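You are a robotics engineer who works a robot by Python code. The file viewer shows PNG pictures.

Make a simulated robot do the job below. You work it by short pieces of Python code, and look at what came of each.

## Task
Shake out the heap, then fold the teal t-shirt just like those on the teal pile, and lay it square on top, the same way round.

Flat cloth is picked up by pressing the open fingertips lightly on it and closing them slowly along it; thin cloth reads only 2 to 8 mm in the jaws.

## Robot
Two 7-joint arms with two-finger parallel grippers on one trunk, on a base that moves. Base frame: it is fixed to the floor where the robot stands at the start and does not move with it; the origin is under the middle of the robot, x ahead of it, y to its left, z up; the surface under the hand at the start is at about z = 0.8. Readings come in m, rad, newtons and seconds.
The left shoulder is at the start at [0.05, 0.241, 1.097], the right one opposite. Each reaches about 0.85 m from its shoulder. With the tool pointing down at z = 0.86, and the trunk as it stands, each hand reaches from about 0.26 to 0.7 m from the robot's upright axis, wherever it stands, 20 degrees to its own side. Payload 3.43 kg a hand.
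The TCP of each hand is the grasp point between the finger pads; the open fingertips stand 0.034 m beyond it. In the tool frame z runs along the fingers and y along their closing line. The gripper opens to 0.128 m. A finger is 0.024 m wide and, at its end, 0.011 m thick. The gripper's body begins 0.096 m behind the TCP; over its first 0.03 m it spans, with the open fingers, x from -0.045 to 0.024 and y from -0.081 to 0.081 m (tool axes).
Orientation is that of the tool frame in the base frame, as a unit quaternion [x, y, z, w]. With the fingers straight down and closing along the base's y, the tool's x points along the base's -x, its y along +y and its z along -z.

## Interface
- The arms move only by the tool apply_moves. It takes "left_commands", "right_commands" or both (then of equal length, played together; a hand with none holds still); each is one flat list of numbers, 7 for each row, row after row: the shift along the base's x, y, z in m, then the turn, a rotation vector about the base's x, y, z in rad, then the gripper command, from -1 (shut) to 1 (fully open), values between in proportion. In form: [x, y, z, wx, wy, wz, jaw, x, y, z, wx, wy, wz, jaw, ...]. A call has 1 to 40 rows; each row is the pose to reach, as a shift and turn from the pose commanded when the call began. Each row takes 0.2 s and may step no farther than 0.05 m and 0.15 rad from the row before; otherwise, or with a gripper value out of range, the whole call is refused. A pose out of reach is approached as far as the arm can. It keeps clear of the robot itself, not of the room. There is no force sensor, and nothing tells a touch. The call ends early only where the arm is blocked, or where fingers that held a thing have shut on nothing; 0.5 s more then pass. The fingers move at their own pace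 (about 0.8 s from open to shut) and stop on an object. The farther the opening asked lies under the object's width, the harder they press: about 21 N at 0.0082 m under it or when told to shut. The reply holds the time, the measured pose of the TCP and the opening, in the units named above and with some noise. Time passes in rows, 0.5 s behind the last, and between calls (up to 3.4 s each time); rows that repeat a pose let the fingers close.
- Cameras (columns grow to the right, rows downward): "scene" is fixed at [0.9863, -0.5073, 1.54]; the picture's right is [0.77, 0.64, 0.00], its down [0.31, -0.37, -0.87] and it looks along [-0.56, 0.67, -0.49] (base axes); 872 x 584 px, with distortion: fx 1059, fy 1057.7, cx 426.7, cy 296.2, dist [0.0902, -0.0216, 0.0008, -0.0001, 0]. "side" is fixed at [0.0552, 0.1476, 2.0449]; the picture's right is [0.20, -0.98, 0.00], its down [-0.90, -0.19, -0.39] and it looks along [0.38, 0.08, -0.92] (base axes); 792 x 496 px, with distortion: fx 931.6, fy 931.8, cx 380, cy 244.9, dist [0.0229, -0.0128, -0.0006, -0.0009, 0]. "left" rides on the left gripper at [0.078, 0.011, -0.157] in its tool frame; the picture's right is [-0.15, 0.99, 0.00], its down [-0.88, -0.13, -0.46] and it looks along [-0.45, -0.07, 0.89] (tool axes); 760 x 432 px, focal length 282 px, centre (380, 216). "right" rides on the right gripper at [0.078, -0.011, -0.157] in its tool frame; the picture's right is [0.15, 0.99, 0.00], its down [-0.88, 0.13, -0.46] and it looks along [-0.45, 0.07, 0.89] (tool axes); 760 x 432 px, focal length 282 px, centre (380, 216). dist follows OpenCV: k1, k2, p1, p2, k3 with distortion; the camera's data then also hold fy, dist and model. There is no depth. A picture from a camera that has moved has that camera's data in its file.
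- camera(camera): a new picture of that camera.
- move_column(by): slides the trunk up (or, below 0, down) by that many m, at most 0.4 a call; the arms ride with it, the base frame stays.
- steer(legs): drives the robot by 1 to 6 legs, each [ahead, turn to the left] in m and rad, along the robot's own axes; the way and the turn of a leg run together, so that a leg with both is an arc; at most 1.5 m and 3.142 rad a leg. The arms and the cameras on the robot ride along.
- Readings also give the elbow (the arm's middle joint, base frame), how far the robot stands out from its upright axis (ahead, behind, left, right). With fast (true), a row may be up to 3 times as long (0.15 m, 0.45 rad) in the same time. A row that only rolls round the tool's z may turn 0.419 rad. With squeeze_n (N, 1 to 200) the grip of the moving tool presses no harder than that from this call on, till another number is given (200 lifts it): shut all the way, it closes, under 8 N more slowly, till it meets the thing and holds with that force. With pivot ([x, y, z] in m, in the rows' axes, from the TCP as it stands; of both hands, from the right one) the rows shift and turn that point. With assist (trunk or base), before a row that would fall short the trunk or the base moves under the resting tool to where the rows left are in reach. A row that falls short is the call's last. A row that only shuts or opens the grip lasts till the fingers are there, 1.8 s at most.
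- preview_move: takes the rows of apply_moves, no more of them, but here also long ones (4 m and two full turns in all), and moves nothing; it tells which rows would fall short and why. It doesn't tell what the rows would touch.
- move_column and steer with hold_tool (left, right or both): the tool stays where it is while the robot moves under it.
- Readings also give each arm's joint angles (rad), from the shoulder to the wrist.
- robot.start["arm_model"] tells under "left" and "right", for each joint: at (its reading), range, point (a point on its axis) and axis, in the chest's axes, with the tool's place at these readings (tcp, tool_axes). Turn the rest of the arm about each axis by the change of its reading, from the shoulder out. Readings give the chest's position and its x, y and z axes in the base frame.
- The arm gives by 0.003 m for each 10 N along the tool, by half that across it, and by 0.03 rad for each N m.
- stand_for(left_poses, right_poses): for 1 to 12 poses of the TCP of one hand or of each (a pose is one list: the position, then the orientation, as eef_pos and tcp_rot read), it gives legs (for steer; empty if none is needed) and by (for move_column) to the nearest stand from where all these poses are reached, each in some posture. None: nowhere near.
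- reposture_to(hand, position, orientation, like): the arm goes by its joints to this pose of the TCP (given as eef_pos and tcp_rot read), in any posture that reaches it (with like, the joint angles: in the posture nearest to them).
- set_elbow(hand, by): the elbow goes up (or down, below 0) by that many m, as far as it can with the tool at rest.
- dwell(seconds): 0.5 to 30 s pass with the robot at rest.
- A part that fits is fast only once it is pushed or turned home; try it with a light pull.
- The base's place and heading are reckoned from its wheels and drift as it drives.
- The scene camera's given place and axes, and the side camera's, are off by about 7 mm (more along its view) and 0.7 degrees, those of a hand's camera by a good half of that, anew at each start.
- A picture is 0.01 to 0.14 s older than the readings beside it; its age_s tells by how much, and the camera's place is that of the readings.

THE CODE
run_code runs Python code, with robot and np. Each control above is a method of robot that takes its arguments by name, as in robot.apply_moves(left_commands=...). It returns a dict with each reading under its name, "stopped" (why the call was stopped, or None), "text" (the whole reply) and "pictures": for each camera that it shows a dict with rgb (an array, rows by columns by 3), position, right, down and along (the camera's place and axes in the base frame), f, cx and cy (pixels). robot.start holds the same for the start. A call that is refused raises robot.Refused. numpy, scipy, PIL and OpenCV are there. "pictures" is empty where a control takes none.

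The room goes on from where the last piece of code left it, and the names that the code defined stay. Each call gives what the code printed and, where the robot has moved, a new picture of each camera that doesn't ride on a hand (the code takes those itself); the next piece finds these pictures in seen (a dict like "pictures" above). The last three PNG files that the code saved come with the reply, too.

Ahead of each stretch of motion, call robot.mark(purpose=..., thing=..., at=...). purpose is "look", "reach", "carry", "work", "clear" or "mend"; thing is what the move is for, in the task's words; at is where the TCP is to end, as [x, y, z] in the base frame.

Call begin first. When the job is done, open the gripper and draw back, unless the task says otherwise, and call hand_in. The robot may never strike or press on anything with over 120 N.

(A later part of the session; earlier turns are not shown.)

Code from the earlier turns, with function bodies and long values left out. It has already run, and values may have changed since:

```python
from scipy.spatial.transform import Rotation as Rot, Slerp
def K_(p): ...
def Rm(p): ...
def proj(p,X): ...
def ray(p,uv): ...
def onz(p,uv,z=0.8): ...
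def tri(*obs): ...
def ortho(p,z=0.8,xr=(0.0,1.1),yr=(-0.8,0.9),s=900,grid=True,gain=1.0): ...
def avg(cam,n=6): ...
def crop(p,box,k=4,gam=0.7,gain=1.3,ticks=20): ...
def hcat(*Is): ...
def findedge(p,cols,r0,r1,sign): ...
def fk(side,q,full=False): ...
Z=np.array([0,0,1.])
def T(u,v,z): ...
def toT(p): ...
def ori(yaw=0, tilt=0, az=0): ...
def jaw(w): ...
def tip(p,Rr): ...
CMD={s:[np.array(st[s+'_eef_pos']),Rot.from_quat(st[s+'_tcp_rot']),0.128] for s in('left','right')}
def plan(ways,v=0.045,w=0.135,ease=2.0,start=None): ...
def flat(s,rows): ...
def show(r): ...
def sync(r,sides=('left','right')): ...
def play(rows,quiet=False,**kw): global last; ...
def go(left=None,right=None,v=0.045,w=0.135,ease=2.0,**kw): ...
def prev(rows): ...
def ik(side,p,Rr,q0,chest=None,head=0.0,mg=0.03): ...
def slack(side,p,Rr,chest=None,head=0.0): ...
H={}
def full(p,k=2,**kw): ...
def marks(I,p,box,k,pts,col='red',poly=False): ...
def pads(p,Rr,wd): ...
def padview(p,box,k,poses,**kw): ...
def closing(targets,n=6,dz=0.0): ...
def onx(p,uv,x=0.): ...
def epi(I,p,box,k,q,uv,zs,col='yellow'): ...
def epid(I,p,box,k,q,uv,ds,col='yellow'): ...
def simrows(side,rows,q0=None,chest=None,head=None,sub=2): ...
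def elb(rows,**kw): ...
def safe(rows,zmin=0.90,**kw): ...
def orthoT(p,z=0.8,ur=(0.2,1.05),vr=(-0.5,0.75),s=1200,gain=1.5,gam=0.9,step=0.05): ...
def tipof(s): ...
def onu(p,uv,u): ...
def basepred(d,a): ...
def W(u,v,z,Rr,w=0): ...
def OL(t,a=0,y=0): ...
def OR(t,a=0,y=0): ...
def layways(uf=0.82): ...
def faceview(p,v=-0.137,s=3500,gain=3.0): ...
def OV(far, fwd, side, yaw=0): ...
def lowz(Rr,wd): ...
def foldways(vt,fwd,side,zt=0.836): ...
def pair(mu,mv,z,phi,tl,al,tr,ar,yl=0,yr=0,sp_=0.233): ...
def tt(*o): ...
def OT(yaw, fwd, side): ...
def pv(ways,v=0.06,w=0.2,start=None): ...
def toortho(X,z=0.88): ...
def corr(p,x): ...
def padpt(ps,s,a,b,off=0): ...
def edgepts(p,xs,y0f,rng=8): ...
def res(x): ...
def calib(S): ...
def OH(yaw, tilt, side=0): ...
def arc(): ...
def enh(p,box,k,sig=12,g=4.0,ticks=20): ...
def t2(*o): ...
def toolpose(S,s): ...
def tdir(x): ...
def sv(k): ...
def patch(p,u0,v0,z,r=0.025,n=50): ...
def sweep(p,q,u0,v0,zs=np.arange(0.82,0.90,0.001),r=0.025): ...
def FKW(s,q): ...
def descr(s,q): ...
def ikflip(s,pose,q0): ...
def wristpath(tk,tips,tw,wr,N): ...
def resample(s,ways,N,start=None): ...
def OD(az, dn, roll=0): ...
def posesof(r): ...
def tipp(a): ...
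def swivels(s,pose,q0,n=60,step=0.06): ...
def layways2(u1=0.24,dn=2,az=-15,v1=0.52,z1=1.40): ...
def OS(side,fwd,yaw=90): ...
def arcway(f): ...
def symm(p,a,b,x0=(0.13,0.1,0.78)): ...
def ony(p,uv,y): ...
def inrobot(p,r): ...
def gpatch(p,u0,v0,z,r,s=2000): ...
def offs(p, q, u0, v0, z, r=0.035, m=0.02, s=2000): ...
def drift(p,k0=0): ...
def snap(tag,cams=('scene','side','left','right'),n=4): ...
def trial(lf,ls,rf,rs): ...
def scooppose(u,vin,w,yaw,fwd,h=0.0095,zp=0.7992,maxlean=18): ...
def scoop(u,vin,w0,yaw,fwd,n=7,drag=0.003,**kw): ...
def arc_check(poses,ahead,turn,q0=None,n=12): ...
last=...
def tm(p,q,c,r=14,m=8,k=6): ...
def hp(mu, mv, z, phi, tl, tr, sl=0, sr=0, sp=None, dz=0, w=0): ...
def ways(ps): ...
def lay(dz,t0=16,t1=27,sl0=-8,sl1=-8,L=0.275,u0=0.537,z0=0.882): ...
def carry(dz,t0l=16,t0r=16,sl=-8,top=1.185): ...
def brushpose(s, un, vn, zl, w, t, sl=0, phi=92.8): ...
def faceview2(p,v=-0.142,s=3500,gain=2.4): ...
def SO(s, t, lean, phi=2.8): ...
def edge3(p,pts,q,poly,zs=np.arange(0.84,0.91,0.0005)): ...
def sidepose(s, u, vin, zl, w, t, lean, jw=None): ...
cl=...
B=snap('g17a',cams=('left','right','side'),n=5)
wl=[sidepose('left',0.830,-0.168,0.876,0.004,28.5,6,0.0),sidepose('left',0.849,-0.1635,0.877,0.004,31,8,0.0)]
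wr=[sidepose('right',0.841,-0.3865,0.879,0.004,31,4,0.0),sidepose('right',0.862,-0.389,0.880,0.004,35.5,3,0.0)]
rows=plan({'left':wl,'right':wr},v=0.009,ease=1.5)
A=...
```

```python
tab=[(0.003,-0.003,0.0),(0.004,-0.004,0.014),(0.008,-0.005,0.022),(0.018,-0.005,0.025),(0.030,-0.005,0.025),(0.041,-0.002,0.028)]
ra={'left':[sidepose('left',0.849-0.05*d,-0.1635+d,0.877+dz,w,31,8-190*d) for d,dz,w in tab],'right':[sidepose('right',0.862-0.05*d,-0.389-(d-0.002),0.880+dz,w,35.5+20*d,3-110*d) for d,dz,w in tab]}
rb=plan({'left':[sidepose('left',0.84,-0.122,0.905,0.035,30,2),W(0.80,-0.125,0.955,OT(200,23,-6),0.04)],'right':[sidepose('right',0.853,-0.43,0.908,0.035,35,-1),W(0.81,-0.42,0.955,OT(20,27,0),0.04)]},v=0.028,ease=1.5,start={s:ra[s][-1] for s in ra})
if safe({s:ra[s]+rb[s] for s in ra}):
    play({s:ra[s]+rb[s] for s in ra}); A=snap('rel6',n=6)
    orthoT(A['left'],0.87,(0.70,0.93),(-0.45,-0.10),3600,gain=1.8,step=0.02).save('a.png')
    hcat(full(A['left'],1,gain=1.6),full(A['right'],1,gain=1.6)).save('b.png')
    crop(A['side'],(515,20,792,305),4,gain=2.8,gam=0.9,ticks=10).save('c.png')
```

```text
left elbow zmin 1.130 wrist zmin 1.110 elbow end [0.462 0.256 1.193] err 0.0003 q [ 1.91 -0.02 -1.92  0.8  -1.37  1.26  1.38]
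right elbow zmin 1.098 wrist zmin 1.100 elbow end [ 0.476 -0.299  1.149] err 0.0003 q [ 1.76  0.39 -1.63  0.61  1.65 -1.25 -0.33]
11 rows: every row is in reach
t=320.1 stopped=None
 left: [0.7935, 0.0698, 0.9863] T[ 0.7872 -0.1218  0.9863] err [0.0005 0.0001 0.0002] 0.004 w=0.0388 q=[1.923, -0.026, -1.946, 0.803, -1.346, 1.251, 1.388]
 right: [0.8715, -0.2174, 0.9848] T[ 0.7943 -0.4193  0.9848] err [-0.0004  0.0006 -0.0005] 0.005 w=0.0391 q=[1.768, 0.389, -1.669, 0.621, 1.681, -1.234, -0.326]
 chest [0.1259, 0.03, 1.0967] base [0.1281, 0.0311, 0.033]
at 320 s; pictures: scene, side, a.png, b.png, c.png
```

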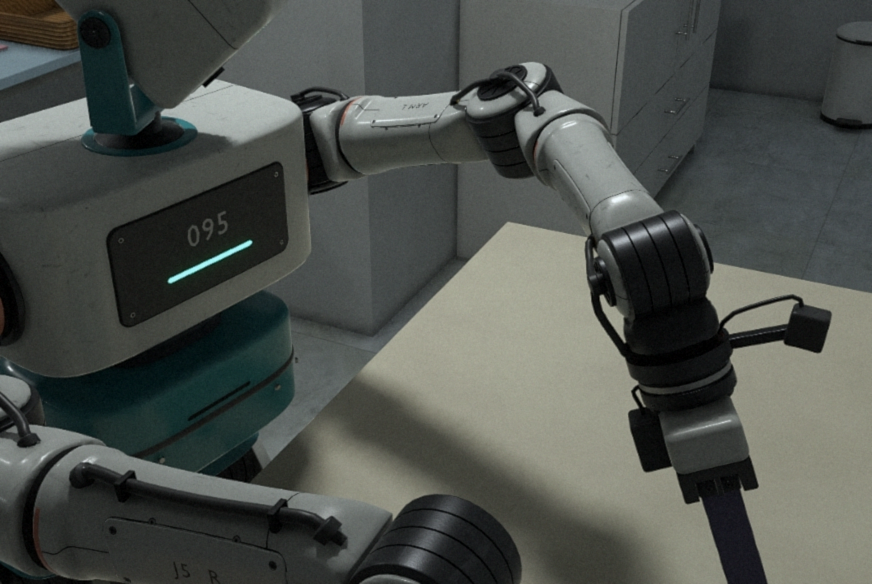

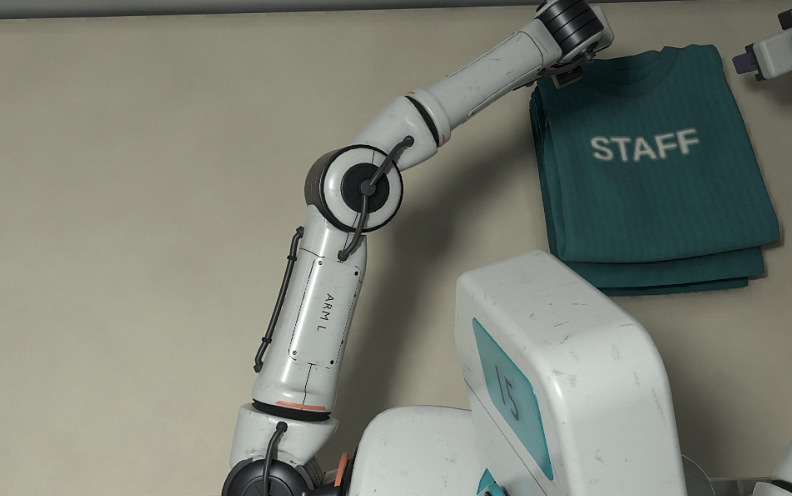

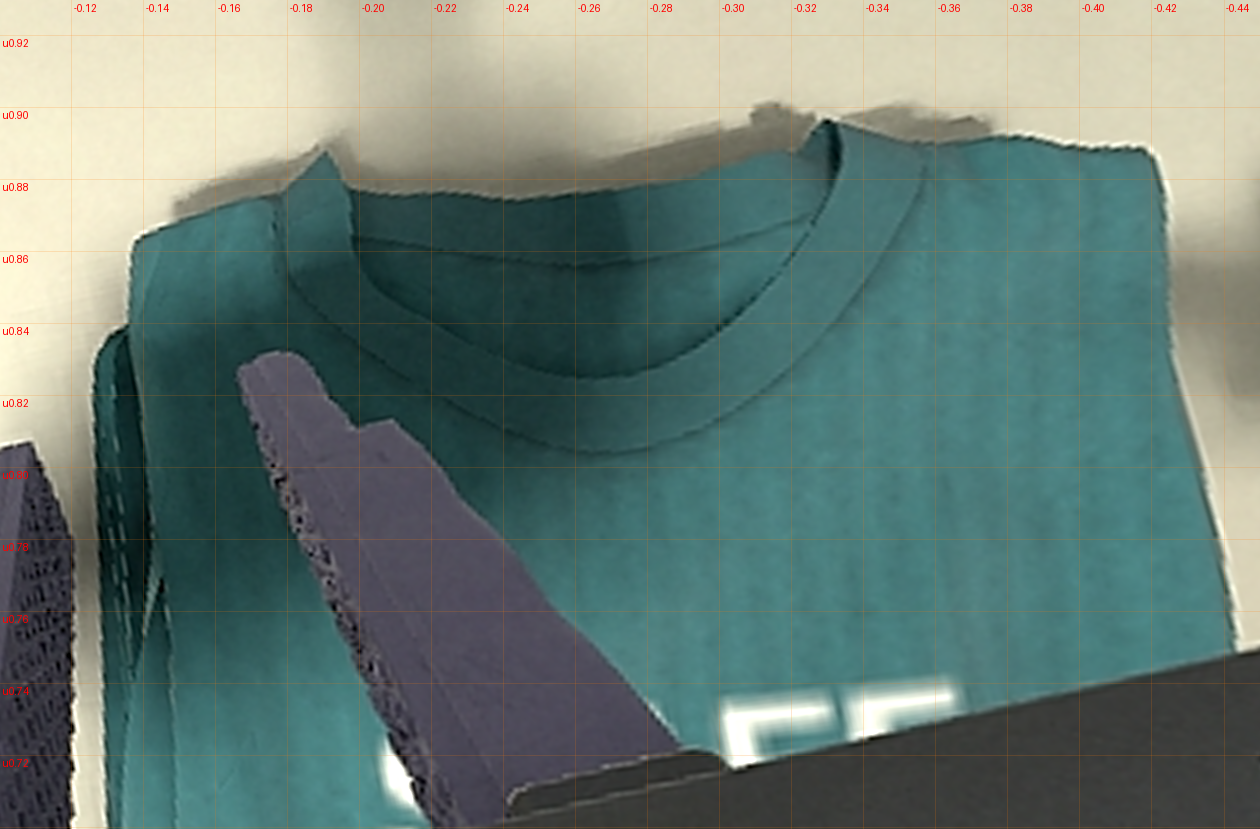

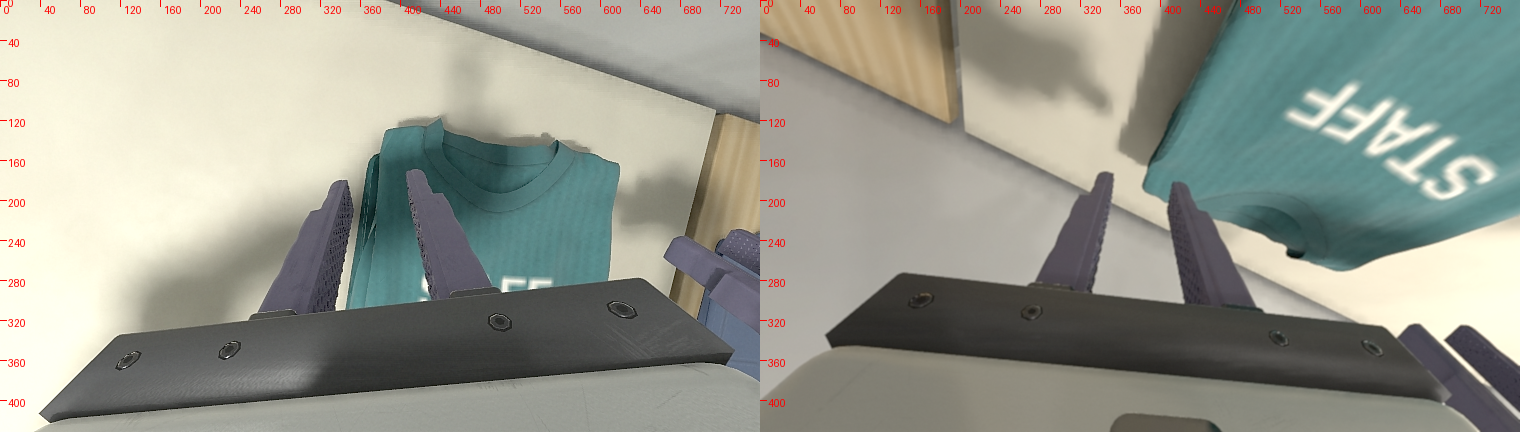

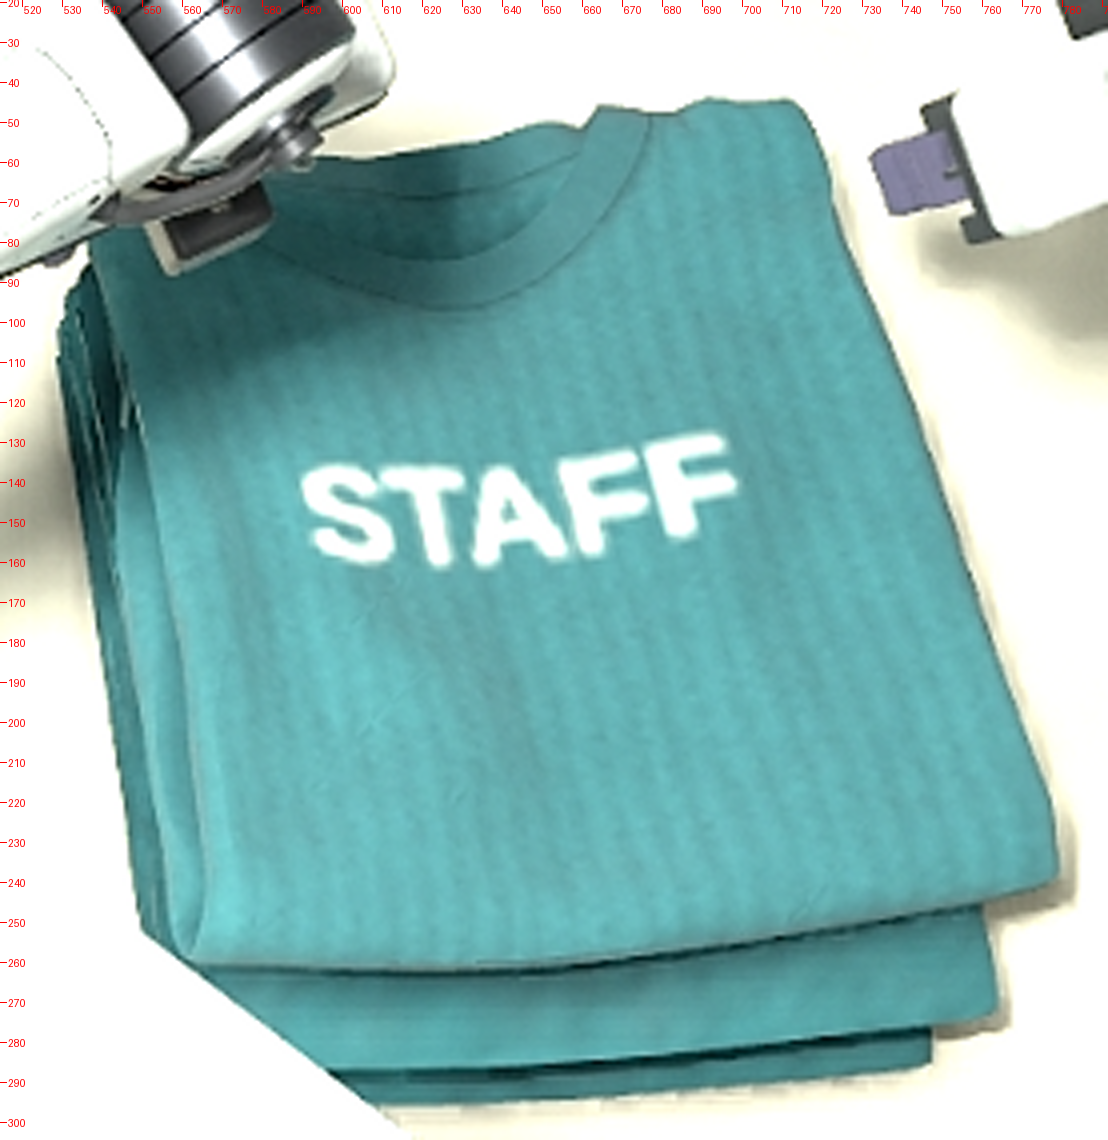

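```python
A=snap('ctx0')
I1=orthoT(H['fold7']['side'],0.857,(0.48,0.92),(-0.46,-0.10),2100,gain=2,step=0.02)
I2=orthoT(A['side'],0.875,(0.48,0.92),(-0.46,-0.10),2100,gain=2,step=0.02)
hcat(I1,I2).save('a.png')
full(A['scene'],2).save('b.png')
hcat(full(A['left'],1.3),full(A['right'],1.3)).save('c.png')
print(last['text'])
```

```text
time: 320.1
left_eef_pos: [0.7935, 0.0698, 0.9863]
left_tcp_rot: [0.933, 0.295, 0.198, 0.061]
left_width: 0.0388
left_joint angles: [1.923, -0.026, -1.946, 0.803, -1.346, 1.251, 1.388]
left_elbow: [0.462, 0.255, 1.197]
right_eef_pos: [0.8715, -0.2174, 0.9848]
right_tcp_rot: [-0.282, 0.93, -0.015, 0.233]
right_width: 0.0391
right_joint angles: [1.768, 0.389, -1.669, 0.621, 1.681, -1.234, -0.326]
right_elbow: [0.475, -0.3, 1.152]
left joints allow a turn about the tool's z of: [4.363, -1.571]
right joints allow a turn about the tool's z of: [3.316, -2.618]
trunk travel left (down, up): [-0.268, 0.133]
robot x, y, heading: [0.1281, 0.0311, 0.033]
stands out: [0.78, 0.28, 0.3, 0.4]
chest position: [0.1259, 0.03, 1.0967]
chest axes: [[0.9995, 0.0312, -0.0002], [-0.0312, 0.9995, -0.0001], [0.0002, 0.0001, 1.0]]
at 320 s; pictures: a.png, b.png, c.png
```

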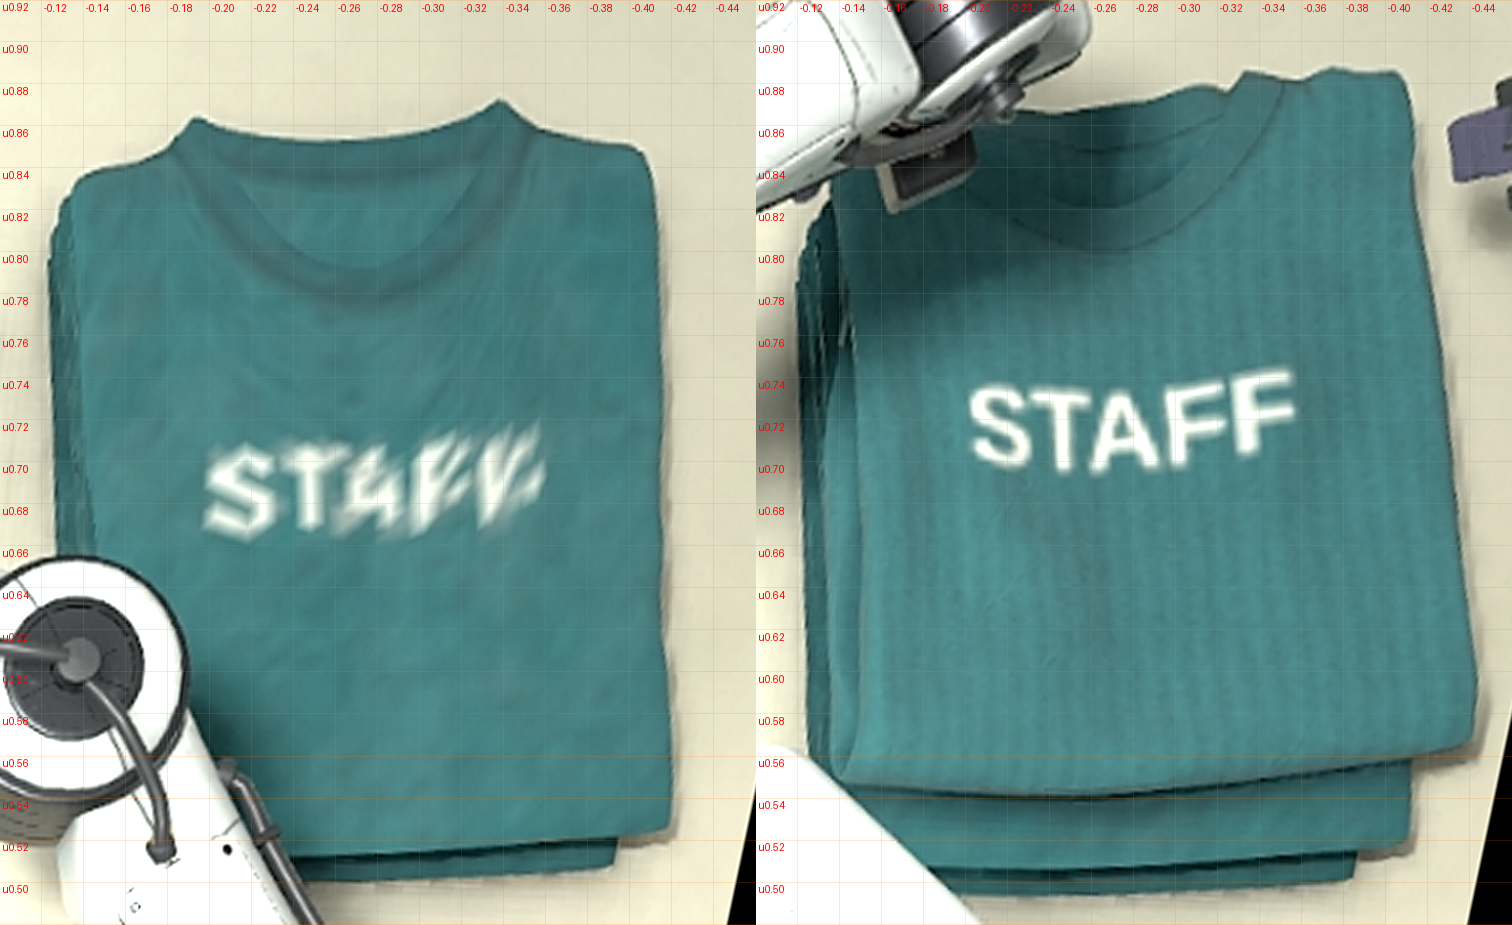

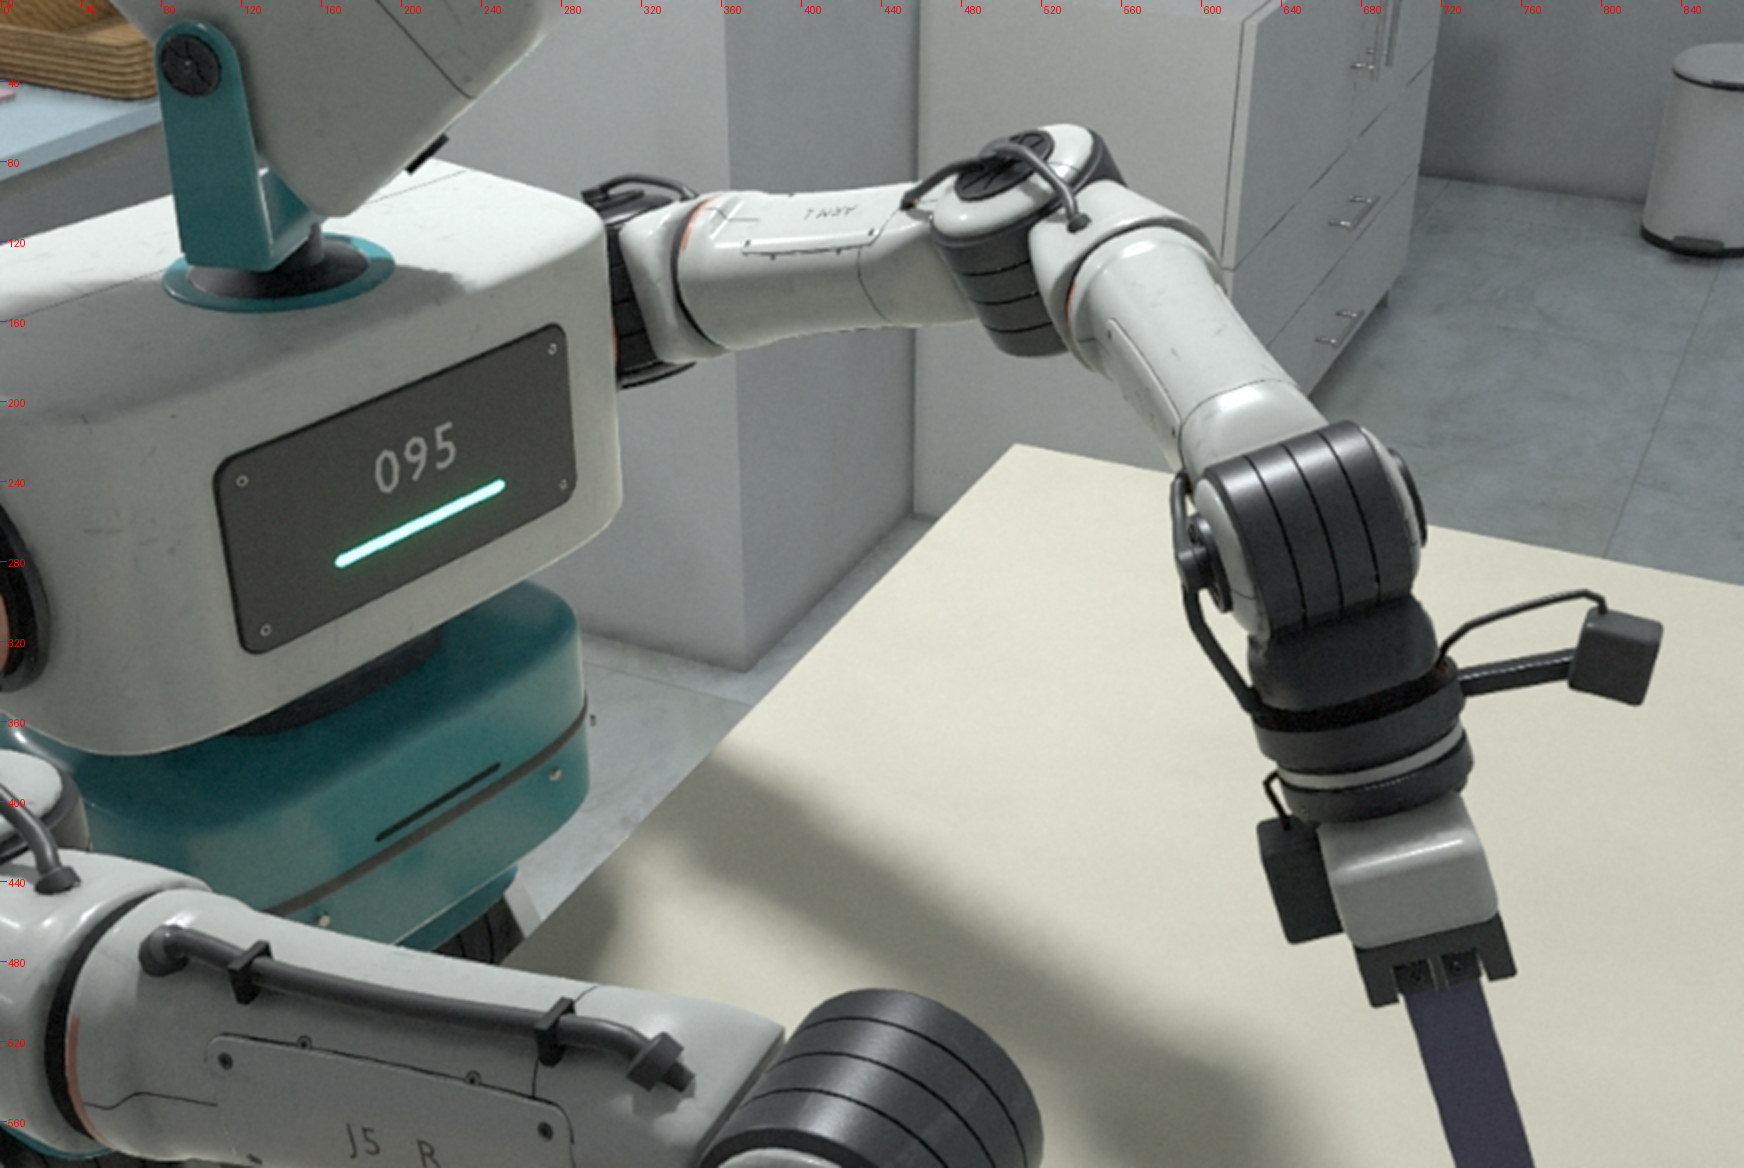

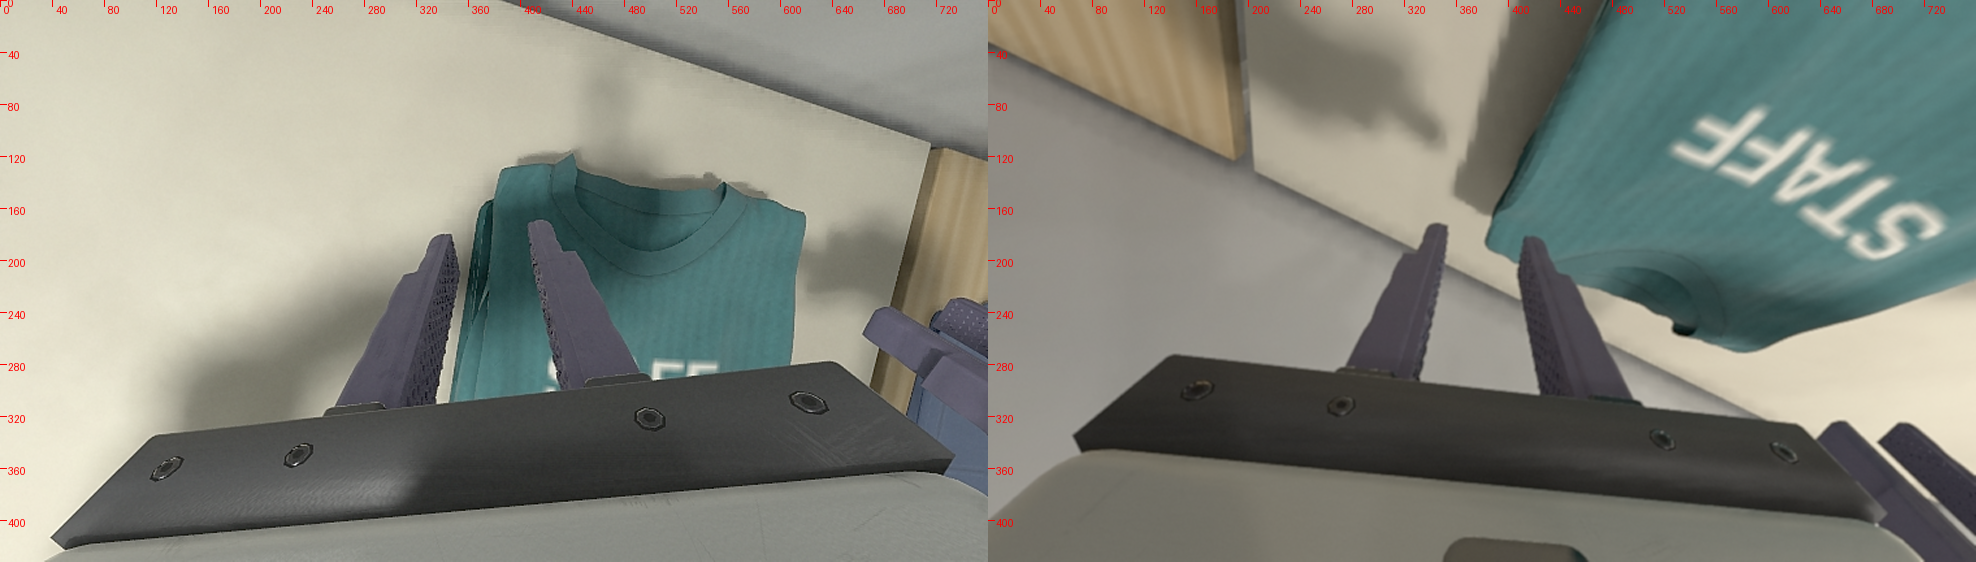

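```python
hl=brushpose('left',0.533,-0.168,0.897,0.036,9,0,92.8)
hr=brushpose('right',0.546,-0.404,0.897,0.036,9,0,95)
def mid(a,b,f,dz=0):
    Rr=Slerp([0,1],Rot.concatenate([a[1],b[1]]))(f)
    return (a[0]+(b[0]-a[0])*f+np.array([0,0,dz]),Rr,a[2]+(b[2]-a[2])*f)
wl=[mid(CMD['left'],hl,0.75,0.012),hl]; wr=[mid(CMD['right'],hr,0.75,0.012),hr]
rows=plan({'left':wl,'right':wr})
print(len(rows['left']),safe(rows))
print(prev(rows)['text'])
print(toT(tipp(hl)),toT(tipp(hr)))
for s in rows:
    print(s,[round(min(c[2] for f in pads(*x) for c in f),3) for x in rows[s]])
padview(A['side'],(500,150,792,330),5,[hl,hr],gain=1.8).save('a.png')
```

```text
left elbow zmin 1.201 wrist zmin 1.168 elbow end [0.394 0.191 1.293] err 0.0003 q [ 2.33 -0.24 -2.24  1.42 -0.73  1.06  2.98]
right elbow zmin 1.144 wrist zmin 1.168 elbow end [ 0.368 -0.455  1.144] err 0.0002 q [ 1.85  1.01 -1.72  1.71  1.67 -1.5  -1.17]
11 rows: every row is in reach
11 True
11 rows: every row is in reach
every row is in reach
[ 0.5508 -0.1678  0.9016] [ 0.5638 -0.4025  0.9015]
left [np.float64(0.944), np.float64(0.942), np.float64(0.94), np.float64(0.937), np.float64(0.933), np.float64(0.929), np.float64(0.924), np.float64(0.92), np.float64(0.912), np.float64(0.902), np.float64(0.897)]
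right [np.float64(0.945), np.float64(0.943), np.float64(0.94), np.float64(0.937), np.float64(0.933), np.float64(0.928), np.float64(0.924), np.float64(0.919), np.float64(0.912), np.float64(0.902), np.float64(0.897)]
at 320 s; pictures: scene, side, a.png
```

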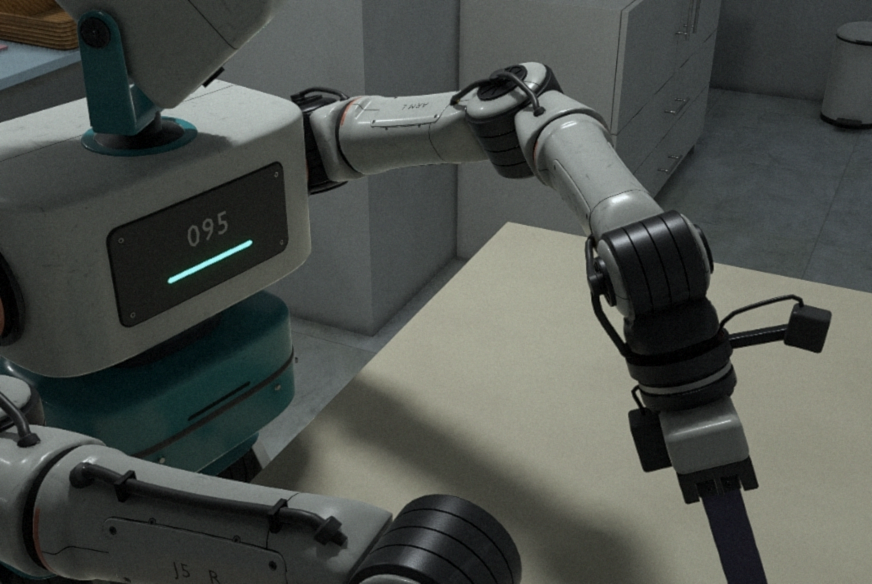

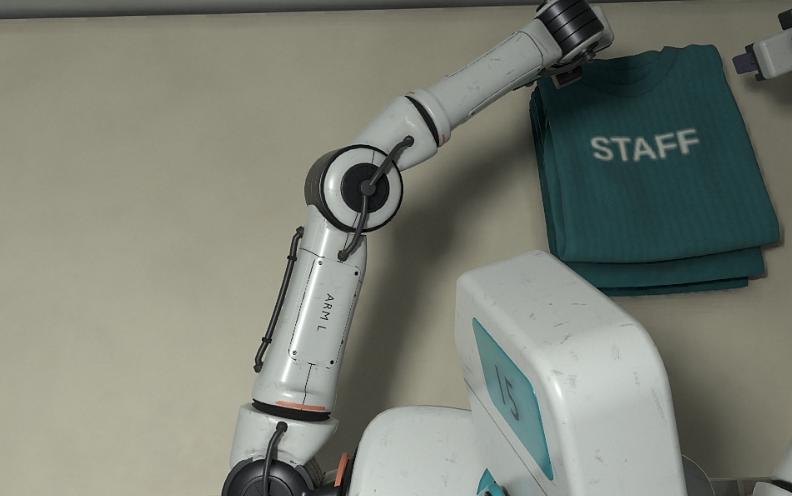

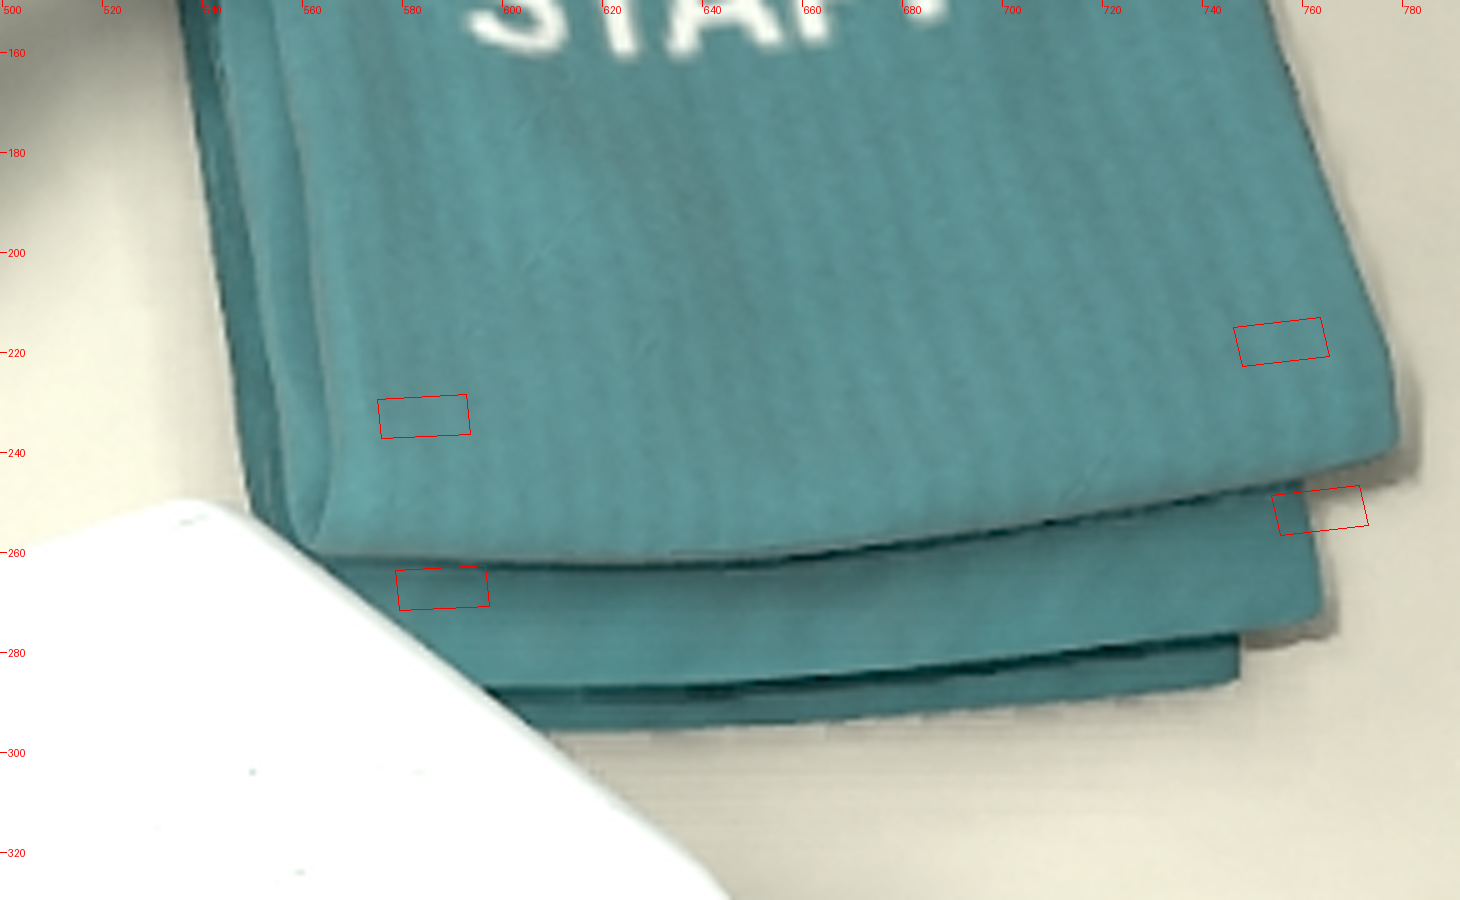

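```python
def farpose(s,uf,vf,zf,w,t,sl=0,phi=92.8):
    # place by the pad-side bottom edge of the finger farther from the robot
    Rr=Rot.from_rotvec(Z*np.radians(phi))*OT(178 if s=='left' else 0,sl,-t)
    q=[np.array([toT(c) for c in f]) for f in pads(tip([0,0,0],Rr),Rr,max(w,0.008))]; far=max(q,key=lambda a:a[:,0].mean()); c=far[:2].mean(0)
    return W(uf-c[0],vf-c[1],zf-c[2],Rr,w)
def desc(ps):
    q=sorted([np.array([toT(c) for c in f]) for f in pads(ps[0],ps[1],max(ps[2],0.008))],key=lambda a:a[:,0].mean())
    return 'near pad',np.round(q[0][:2].mean(0),4).tolist(),'low %.4f'%q[0][:,2].min(),'far pad',np.round(q[1][:2].mean(0),4).tolist()
for ph,sl in ((92.8,0),(88,0),(84,0),(88,-6),(88,6)):
    wl=[farpose('left',0.569,-0.168,0.905,0.036,9,sl,ph),farpose('left',0.569,-0.168,0.875,0.036,9,sl,ph),farpose('left',0.569,-0.168,0.875,0,18,sl,ph),farpose('left',0.545,-0.168,0.877,0,18,sl,ph),farpose('left',0.51,-0.168,0.89,0.036,9,sl,ph)]
    wr=[farpose('right',0.582,-0.404,0.905,0.036,9,0,95),farpose('right',0.582,-0.404,0.875,0.036,9,0,95),farpose('right',0.582,-0.404,0.875,0,18,0,95),farpose('right',0.55,-0.404,0.877,0,18,0,95),farpose('right',0.515,-0.404,0.89,0.036,9,0,95)]
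    rows=plan({'left':wl,'right':wr})
    print(ph,sl,safe(rows)); o=simrows('left',rows['left']); print(' q7max',max(a[0][6] for a in o))
for x in wl: print(desc(x))
```

```text
left elbow zmin 1.206 wrist zmin 1.135 elbow end [0.344 0.152 1.323] err 0.0180 q [ 2.54 -0.37 -2.3   1.59 -0.48  0.88  2.97]
right elbow zmin 1.127 wrist zmin 1.132 elbow end [ 0.316 -0.488  1.131] err 0.0003 q [ 1.87  1.21 -1.74  1.98  1.64 -1.5  -1.1 ]
15 rows: left hand would fall short: row 12, 13, 14, 15 (row 12: the arm would meet the robot's body; short by 0.02 m and 0.087 rad; another posture of the arm reaches the last pose; with assist the robot looks for a place from which the rows are in reach)
92.8 0 False
 q7max 2.971788983861138
left elbow zmin 1.206 wrist zmin 1.135 elbow end [0.354 0.165 1.321] err 0.0094 q [ 2.5  -0.33 -2.26  1.61 -0.58  0.89  2.95]
right elbow zmin 1.127 wrist zmin 1.132 elbow end [ 0.316 -0.488  1.131] err 0.0003 q [ 1.87  1.21 -1.74  1.98  1.64 -1.5  -1.1 ]
15 rows: left hand would fall short: row 12, 13, 14, 15 (row 12: the arm would meet the robot's body; short by 0.006 m and 0.035 rad; another posture of the arm reaches the last pose; with assist the robot looks for a place from which the rows are in reach)
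88 0 False
 q7max 2.971988830842367
left elbow zmin 1.206 wrist zmin 1.132 elbow end [0.363 0.176 1.318] err 0.0003 q [ 2.47 -0.29 -2.23  1.62 -0.65  0.9   2.93]
right elbow zmin 1.127 wrist zmin 1.132 elbow end [ 0.316 -0.488  1.131] err 0.0003 q [ 1.87  1.21 -1.74  1.98  1.64 -1.5  -1.1 ]
15 rows: left hand would fall short: row 13, 14, 15 (row 13: the arm would meet the robot's body; short by 0.008 m and 0.07 rad; another posture of the arm reaches the last pose; with assist the robot looks for a place from which the rows are in reach)
84 0 False
 q7max 2.9718931208531414
left elbow zmin 1.206 wrist zmin 1.130 elbow end [0.35  0.184 1.332] err 0.0003 q [ 2.53 -0.26 -2.28  1.72 -0.58  0.73  2.94]
right elbow zmin 1.127 wrist zmin 1.132 elbow end [ 0.316 -0.488  1.131] err 0.0003 q [ 1.87  1.21 -1.74  1.98  1.64 -1.5  -1.1 ]
15 rows: left hand would fall short: row 13, 14 (row 13: the arm would meet the robot's body; short by 0.008 m and 0.052 rad; another posture of the arm reaches the last pose; with assist the robot looks for a place from which the rows are in reach)
88 -6 False
 q7max 2.9729529692872614
left elbow zmin 1.206 wrist zmin 1.134 elbow end [0.366 0.154 1.305] err 0.0182 q [ 2.44 -0.36 -2.23  1.49 -0.62  1.06  2.97]
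right elbow zmin 1.127 wrist zmin 1.132 elbow end [ 0.316 -0.488  1.131] err 0.0003 q [ 1.87  1.21 -1.74  1.98  1.64 -1.5  -1.1 ]
15 rows: left hand would fall short: row 12, 13, 14, 15 (row 12: the arm would meet the robot's body; short by 0.014 m and 0.07 rad; another posture of the arm reaches the last pose; with assist the robot looks for a place from which the rows are in reach)
88 6 False
 q7max 2.972602624642669
('near pad', [0.5335, -0.1655, 0.8995], 'low 0.8965', 'far pad', [0.569, -0.168, 0.905])
('near pad', [0.5335, -0.1655, 0.8695], 'low 0.8665', 'far pad', [0.569, -0.168, 0.875])
('near pad', [0.5614, -0.1674, 0.8726], 'low 0.8679', 'far pad', [0.569, -0.168, 0.875])
('near pad', [0.5374, -0.1674, 0.8746], 'low 0.8699', 'far pad', [0.545, -0.168, 0.877])
('near pad', [0.4745, -0.1655, 0.8845], 'low 0.8815', 'far pad', [0.51, -0.168, 0.89])
at 320 s; pictures: scene, side
```

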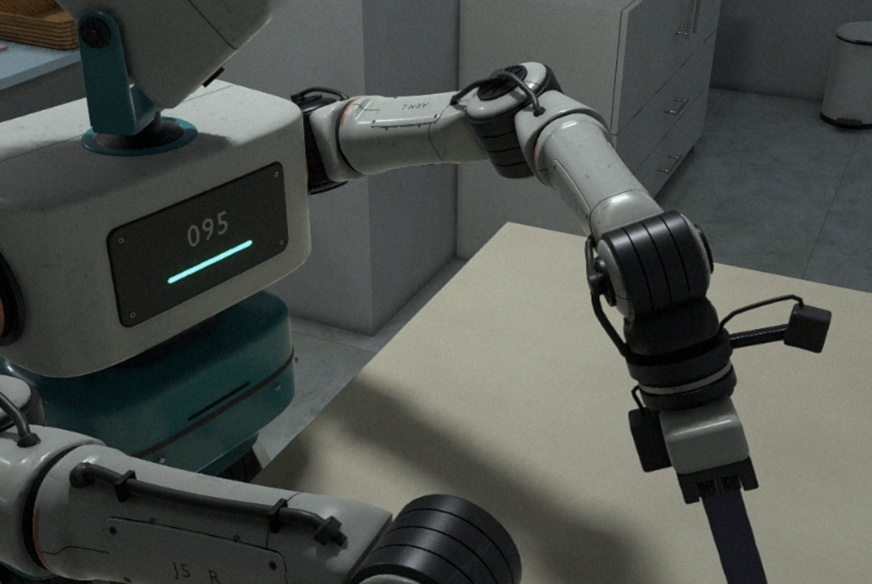

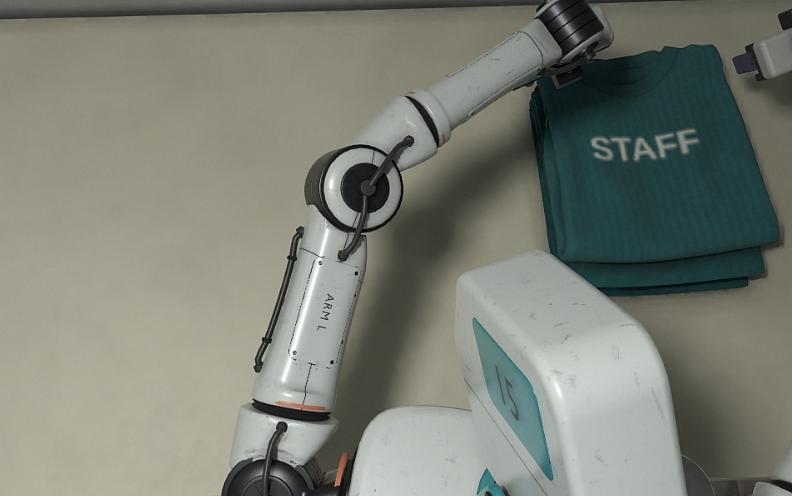

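```python
for ph,sl,t0,t1 in ((88,-6,5,12),(84,-6,6,13),(84,-10,8,16),(82,-6,8,16),(88,0,3,9),(-90,0,9,18)):
    sg=-1 if ph<0 else 1
    wl=[farpose('left',0.569,-0.168,0.905,0.036,sg*t0,sl,ph),farpose('left',0.569,-0.168,0.875,0.036,sg*t0,sl,ph),farpose('left',0.569,-0.168,0.875,0,sg*t1,sl,ph),farpose('left',0.545,-0.168,0.877,0,sg*t1,sl,ph),farpose('left',0.545,-0.168,0.88,0.036,sg*t0,sl,ph),farpose('left',0.51,-0.168,0.89,0.036,0,sl,ph)]
    wr=[farpose('right',0.582,-0.404,0.905,0.036,9,0,95),farpose('right',0.582,-0.404,0.875,0.036,9,0,95),farpose('right',0.582,-0.404,0.875,0,18,0,95),farpose('right',0.55,-0.404,0.877,0,18,0,95),farpose('right',0.55,-0.404,0.88,0.036,9,0,95),farpose('right',0.515,-0.404,0.89,0.036,0,0,95)]
    rows=plan({'left':wl,'right':wr})
    print('##',ph,sl,t0,t1); print(safe(rows)); o=simrows('left',rows['left']); print(' q7max',max(a[0][6] for a in o), 'elbow zmax',max(a[1][2] for a in o), toT(wl[2][1].as_matrix()[:,2]))
```

```text
## 88 -6 5 12
left elbow zmin 1.206 wrist zmin 1.138 elbow end [0.397 0.222 1.301] err 0.0003 q [ 2.34 -0.14 -2.2   1.6  -0.64  0.92  2.9 ]
right elbow zmin 1.126 wrist zmin 1.132 elbow end [ 0.35  -0.468  1.142] err 0.0003 q [ 1.87  1.08 -1.75  1.82  1.73 -1.62 -1.14]
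16 rows: every row is in reach
True
 q7max 2.9715661344495468 elbow zmax 1.3072867534409058 [ 0.203  -0.1117 -0.9728]
## 84 -6 6 13
left elbow zmin 1.206 wrist zmin 1.137 elbow end [0.407 0.232 1.291] err 0.0003 q [ 2.29 -0.1  -2.15  1.6  -0.71  0.96  2.87]
right elbow zmin 1.126 wrist zmin 1.132 elbow end [ 0.35  -0.468  1.142] err 0.0003 q [ 1.87  1.08 -1.75  1.82  1.73 -1.62 -1.14]
16 rows: every row is in reach
True
 q7max 2.972625939665812 elbow zmax 1.3029791275500788 [ 0.2116 -0.1273 -0.969 ]
## 84 -10 8 16
left elbow zmin 1.206 wrist zmin 1.131 elbow end [0.399 0.241 1.302] err 0.0003 q [ 2.34 -0.08 -2.2   1.66 -0.65  0.84  2.82]
right elbow zmin 1.126 wrist zmin 1.132 elbow end [ 0.35  -0.468  1.142] err 0.0003 q [ 1.87  1.08 -1.75  1.82  1.73 -1.62 -1.14]
16 rows: every row is in reach
True
 q7max 2.9720042340921284 elbow zmax 1.3221909796433648 [ 0.2518 -0.2011 -0.9467]
## 82 -6 8 16
left elbow zmin 1.206 wrist zmin 1.133 elbow end [0.404 0.23  1.294] err 0.0003 q [ 2.31 -0.11 -2.17  1.6  -0.68  0.95  2.81]
right elbow zmin 1.126 wrist zmin 1.132 elbow end [ 0.35  -0.468  1.142] err 0.0003 q [ 1.87  1.08 -1.75  1.82  1.73 -1.62 -1.14]
16 rows: every row is in reach
True
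 q7max 2.9749718735818593 elbow zmax 1.3139751108391677 [ 0.2569 -0.1417 -0.956 ]
## 88 0 3 9
left elbow zmin 1.205 wrist zmin 1.142 elbow end [0.408 0.207 1.283] err 0.0003 q [ 2.27 -0.18 -2.13  1.49 -0.72  1.1   2.95]
right elbow zmin 1.126 wrist zmin 1.132 elbow end [ 0.35  -0.468  1.142] err 0.0003 q [ 1.87  1.08 -1.75  1.82  1.73 -1.62 -1.14]
16 rows: every row is in reach
True
 q7max 2.9718556690973568 elbow zmax 1.2825155672215773 [ 0.1563 -0.0055 -0.9877]
## -90 0 9 18
left elbow zmin 1.195 wrist zmin 1.132 elbow end [0.462 0.248 1.195] err 0.0003 q [ 1.91 -0.05 -1.73  1.48 -1.22  1.43  0.08]
right elbow zmin 1.126 wrist zmin 1.132 elbow end [ 0.35  -0.468  1.142] err 0.0003 q [ 1.87  1.08 -1.75  1.82  1.73 -1.62 -1.14]
21 rows: every row is in reach
True
 q7max 1.3777328749845943 elbow zmax 1.2328995097168953 [ 0.309   0.     -0.9511]
at 320 s; pictures: scene, side
```

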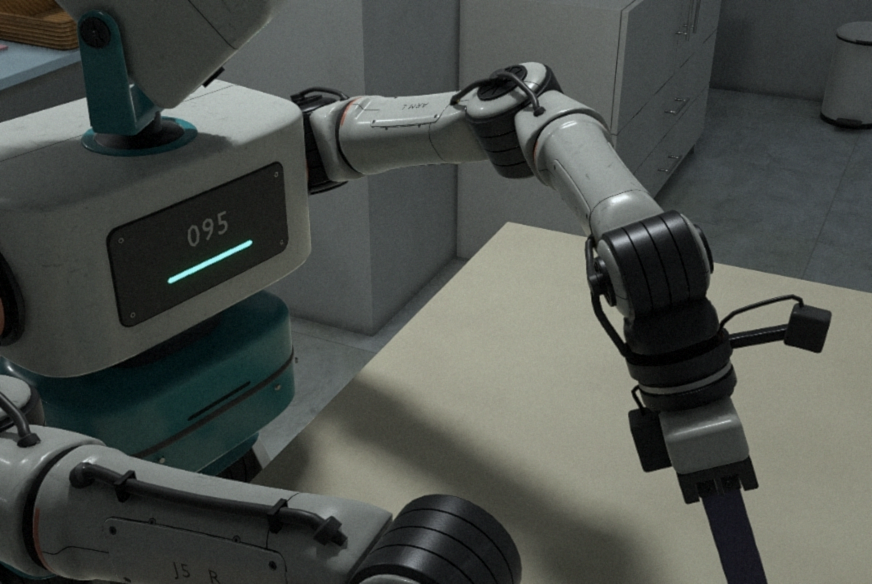

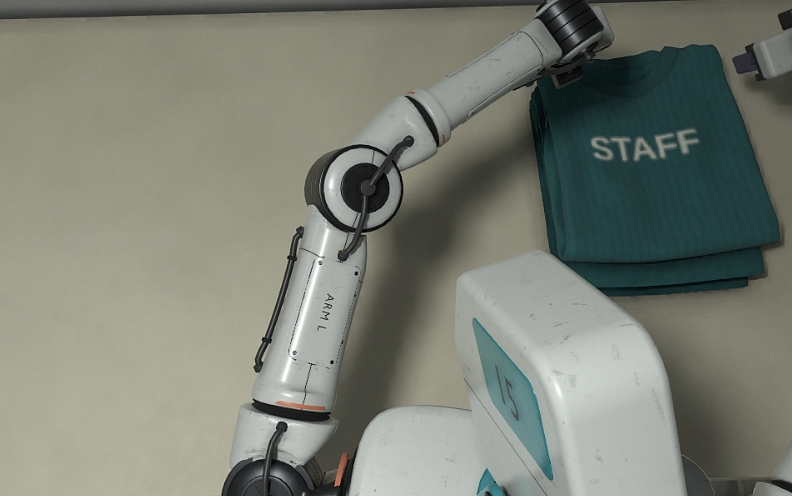

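```python
FL=lambda uf,zf,w,t,vf=-0.168: farpose('left',uf,vf,zf,w,-t,0,-88)
FR=lambda uf,zf,w,t,vf=-0.403: farpose('right',uf,vf,zf,w,t,0,95)
for t0,t1,t2_ in ((11,28,32),(11,24,28)):
    wl=[FL(0.569,0.907,0.036,t0),FL(0.569,0.877,0.036,t0),FL(0.569,0.877,0,t1),FL(0.545,0.879,0,t2_),FL(0.545,0.88,0.036,t0),FL(0.51,0.89,0.036,5)]
    wr=[FR(0.582,0.907,0.036,t0),FR(0.582,0.877,0.036,t0),FR(0.582,0.877,0,t1),FR(0.55,0.879,0,t2_),FR(0.55,0.88,0.036,t0),FR(0.515,0.89,0.036,5)]
    rows=plan({'left':wl,'right':wr})
    print('##',t0,t1); print(safe(rows))
    for a,b in zip(wl,wr): print(desc(a),desc(b))
```

```text
## 11 28
left elbow zmin 1.201 wrist zmin 1.108 elbow end [0.457 0.242 1.206] err 0.0003 q [ 1.94 -0.07 -1.76  1.54 -1.27  1.4   0.19]
right elbow zmin 1.109 wrist zmin 1.108 elbow end [ 0.332 -0.48   1.137] err 0.0003 q [ 1.87  1.15 -1.74  1.91  1.68 -1.55 -1.11]
23 rows: every row is in reach
True
('near pad', [0.5336, -0.168, 0.9001], 'low 0.8979', 'far pad', [0.569, -0.168, 0.907]) ('near pad', [0.5468, -0.406, 0.9002], 'low 0.8981', 'far pad', [0.582, -0.403, 0.907])
('near pad', [0.5336, -0.168, 0.8701], 'low 0.8679', 'far pad', [0.569, -0.168, 0.877]) ('near pad', [0.5468, -0.406, 0.8702], 'low 0.8681', 'far pad', [0.582, -0.403, 0.877])
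('near pad', [0.5619, -0.168, 0.8732], 'low 0.8679', 'far pad', [0.569, -0.168, 0.877]) ('near pad', [0.575, -0.4036, 0.8732], 'low 0.8681', 'far pad', [0.582, -0.403, 0.877])
('near pad', [0.5382, -0.168, 0.8748], 'low 0.8687', 'far pad', [0.545, -0.168, 0.879]) ('near pad', [0.5432, -0.4035, 0.8748], 'low 0.8690', 'far pad', [0.55, -0.403, 0.879])
('near pad', [0.5096, -0.168, 0.8731], 'low 0.8709', 'far pad', [0.545, -0.168, 0.88]) ('near pad', [0.5148, -0.406, 0.8732], 'low 0.8711', 'far pad', [0.55, -0.403, 0.88])
('near pad', [0.4742, -0.168, 0.8868], 'low 0.8859', 'far pad', [0.51, -0.168, 0.89]) ('near pad', [0.4792, -0.4062, 0.8868], 'low 0.8859', 'far pad', [0.515, -0.403, 0.89])
## 11 24
left elbow zmin 1.201 wrist zmin 1.119 elbow end [0.457 0.242 1.206] err 0.0003 q [ 1.94 -0.07 -1.76  1.54 -1.27  1.4   0.19]
right elbow zmin 1.118 wrist zmin 1.119 elbow end [ 0.332 -0.48   1.137] err 0.0003 q [ 1.88  1.15 -1.75  1.91  1.68 -1.55 -1.11]
22 rows: every row is in reach
True
('near pad', [0.5336, -0.168, 0.9001], 'low 0.8979', 'far pad', [0.569, -0.168, 0.907]) ('near pad', [0.5468, -0.406, 0.9002], 'low 0.8981', 'far pad', [0.582, -0.403, 0.907])
('near pad', [0.5336, -0.168, 0.8701], 'low 0.8679', 'far pad', [0.569, -0.168, 0.877]) ('near pad', [0.5468, -0.406, 0.8702], 'low 0.8681', 'far pad', [0.582, -0.403, 0.877])
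('near pad', [0.5617, -0.168, 0.8738], 'low 0.8691', 'far pad', [0.569, -0.168, 0.877]) ('near pad', [0.5748, -0.4036, 0.8738], 'low 0.8693', 'far pad', [0.582, -0.403, 0.877])
('near pad', [0.538, -0.168, 0.8752], 'low 0.8699', 'far pad', [0.545, -0.168, 0.879]) ('near pad', [0.543, -0.4036, 0.8752], 'low 0.8701', 'far pad', [0.55, -0.403, 0.879])
('near pad', [0.5096, -0.168, 0.8731], 'low 0.8709', 'far pad', [0.545, -0.168, 0.88]) ('near pad', [0.5148, -0.406, 0.8732], 'low 0.8711', 'far pad', [0.55, -0.403, 0.88])
('near pad', [0.4742, -0.168, 0.8868], 'low 0.8859', 'far pad', [0.51, -0.168, 0.89]) ('near pad', [0.4792, -0.4062, 0.8868], 'low 0.8859', 'far pad', [0.515, -0.403, 0.89])
at 320 s; pictures: scene, side
```

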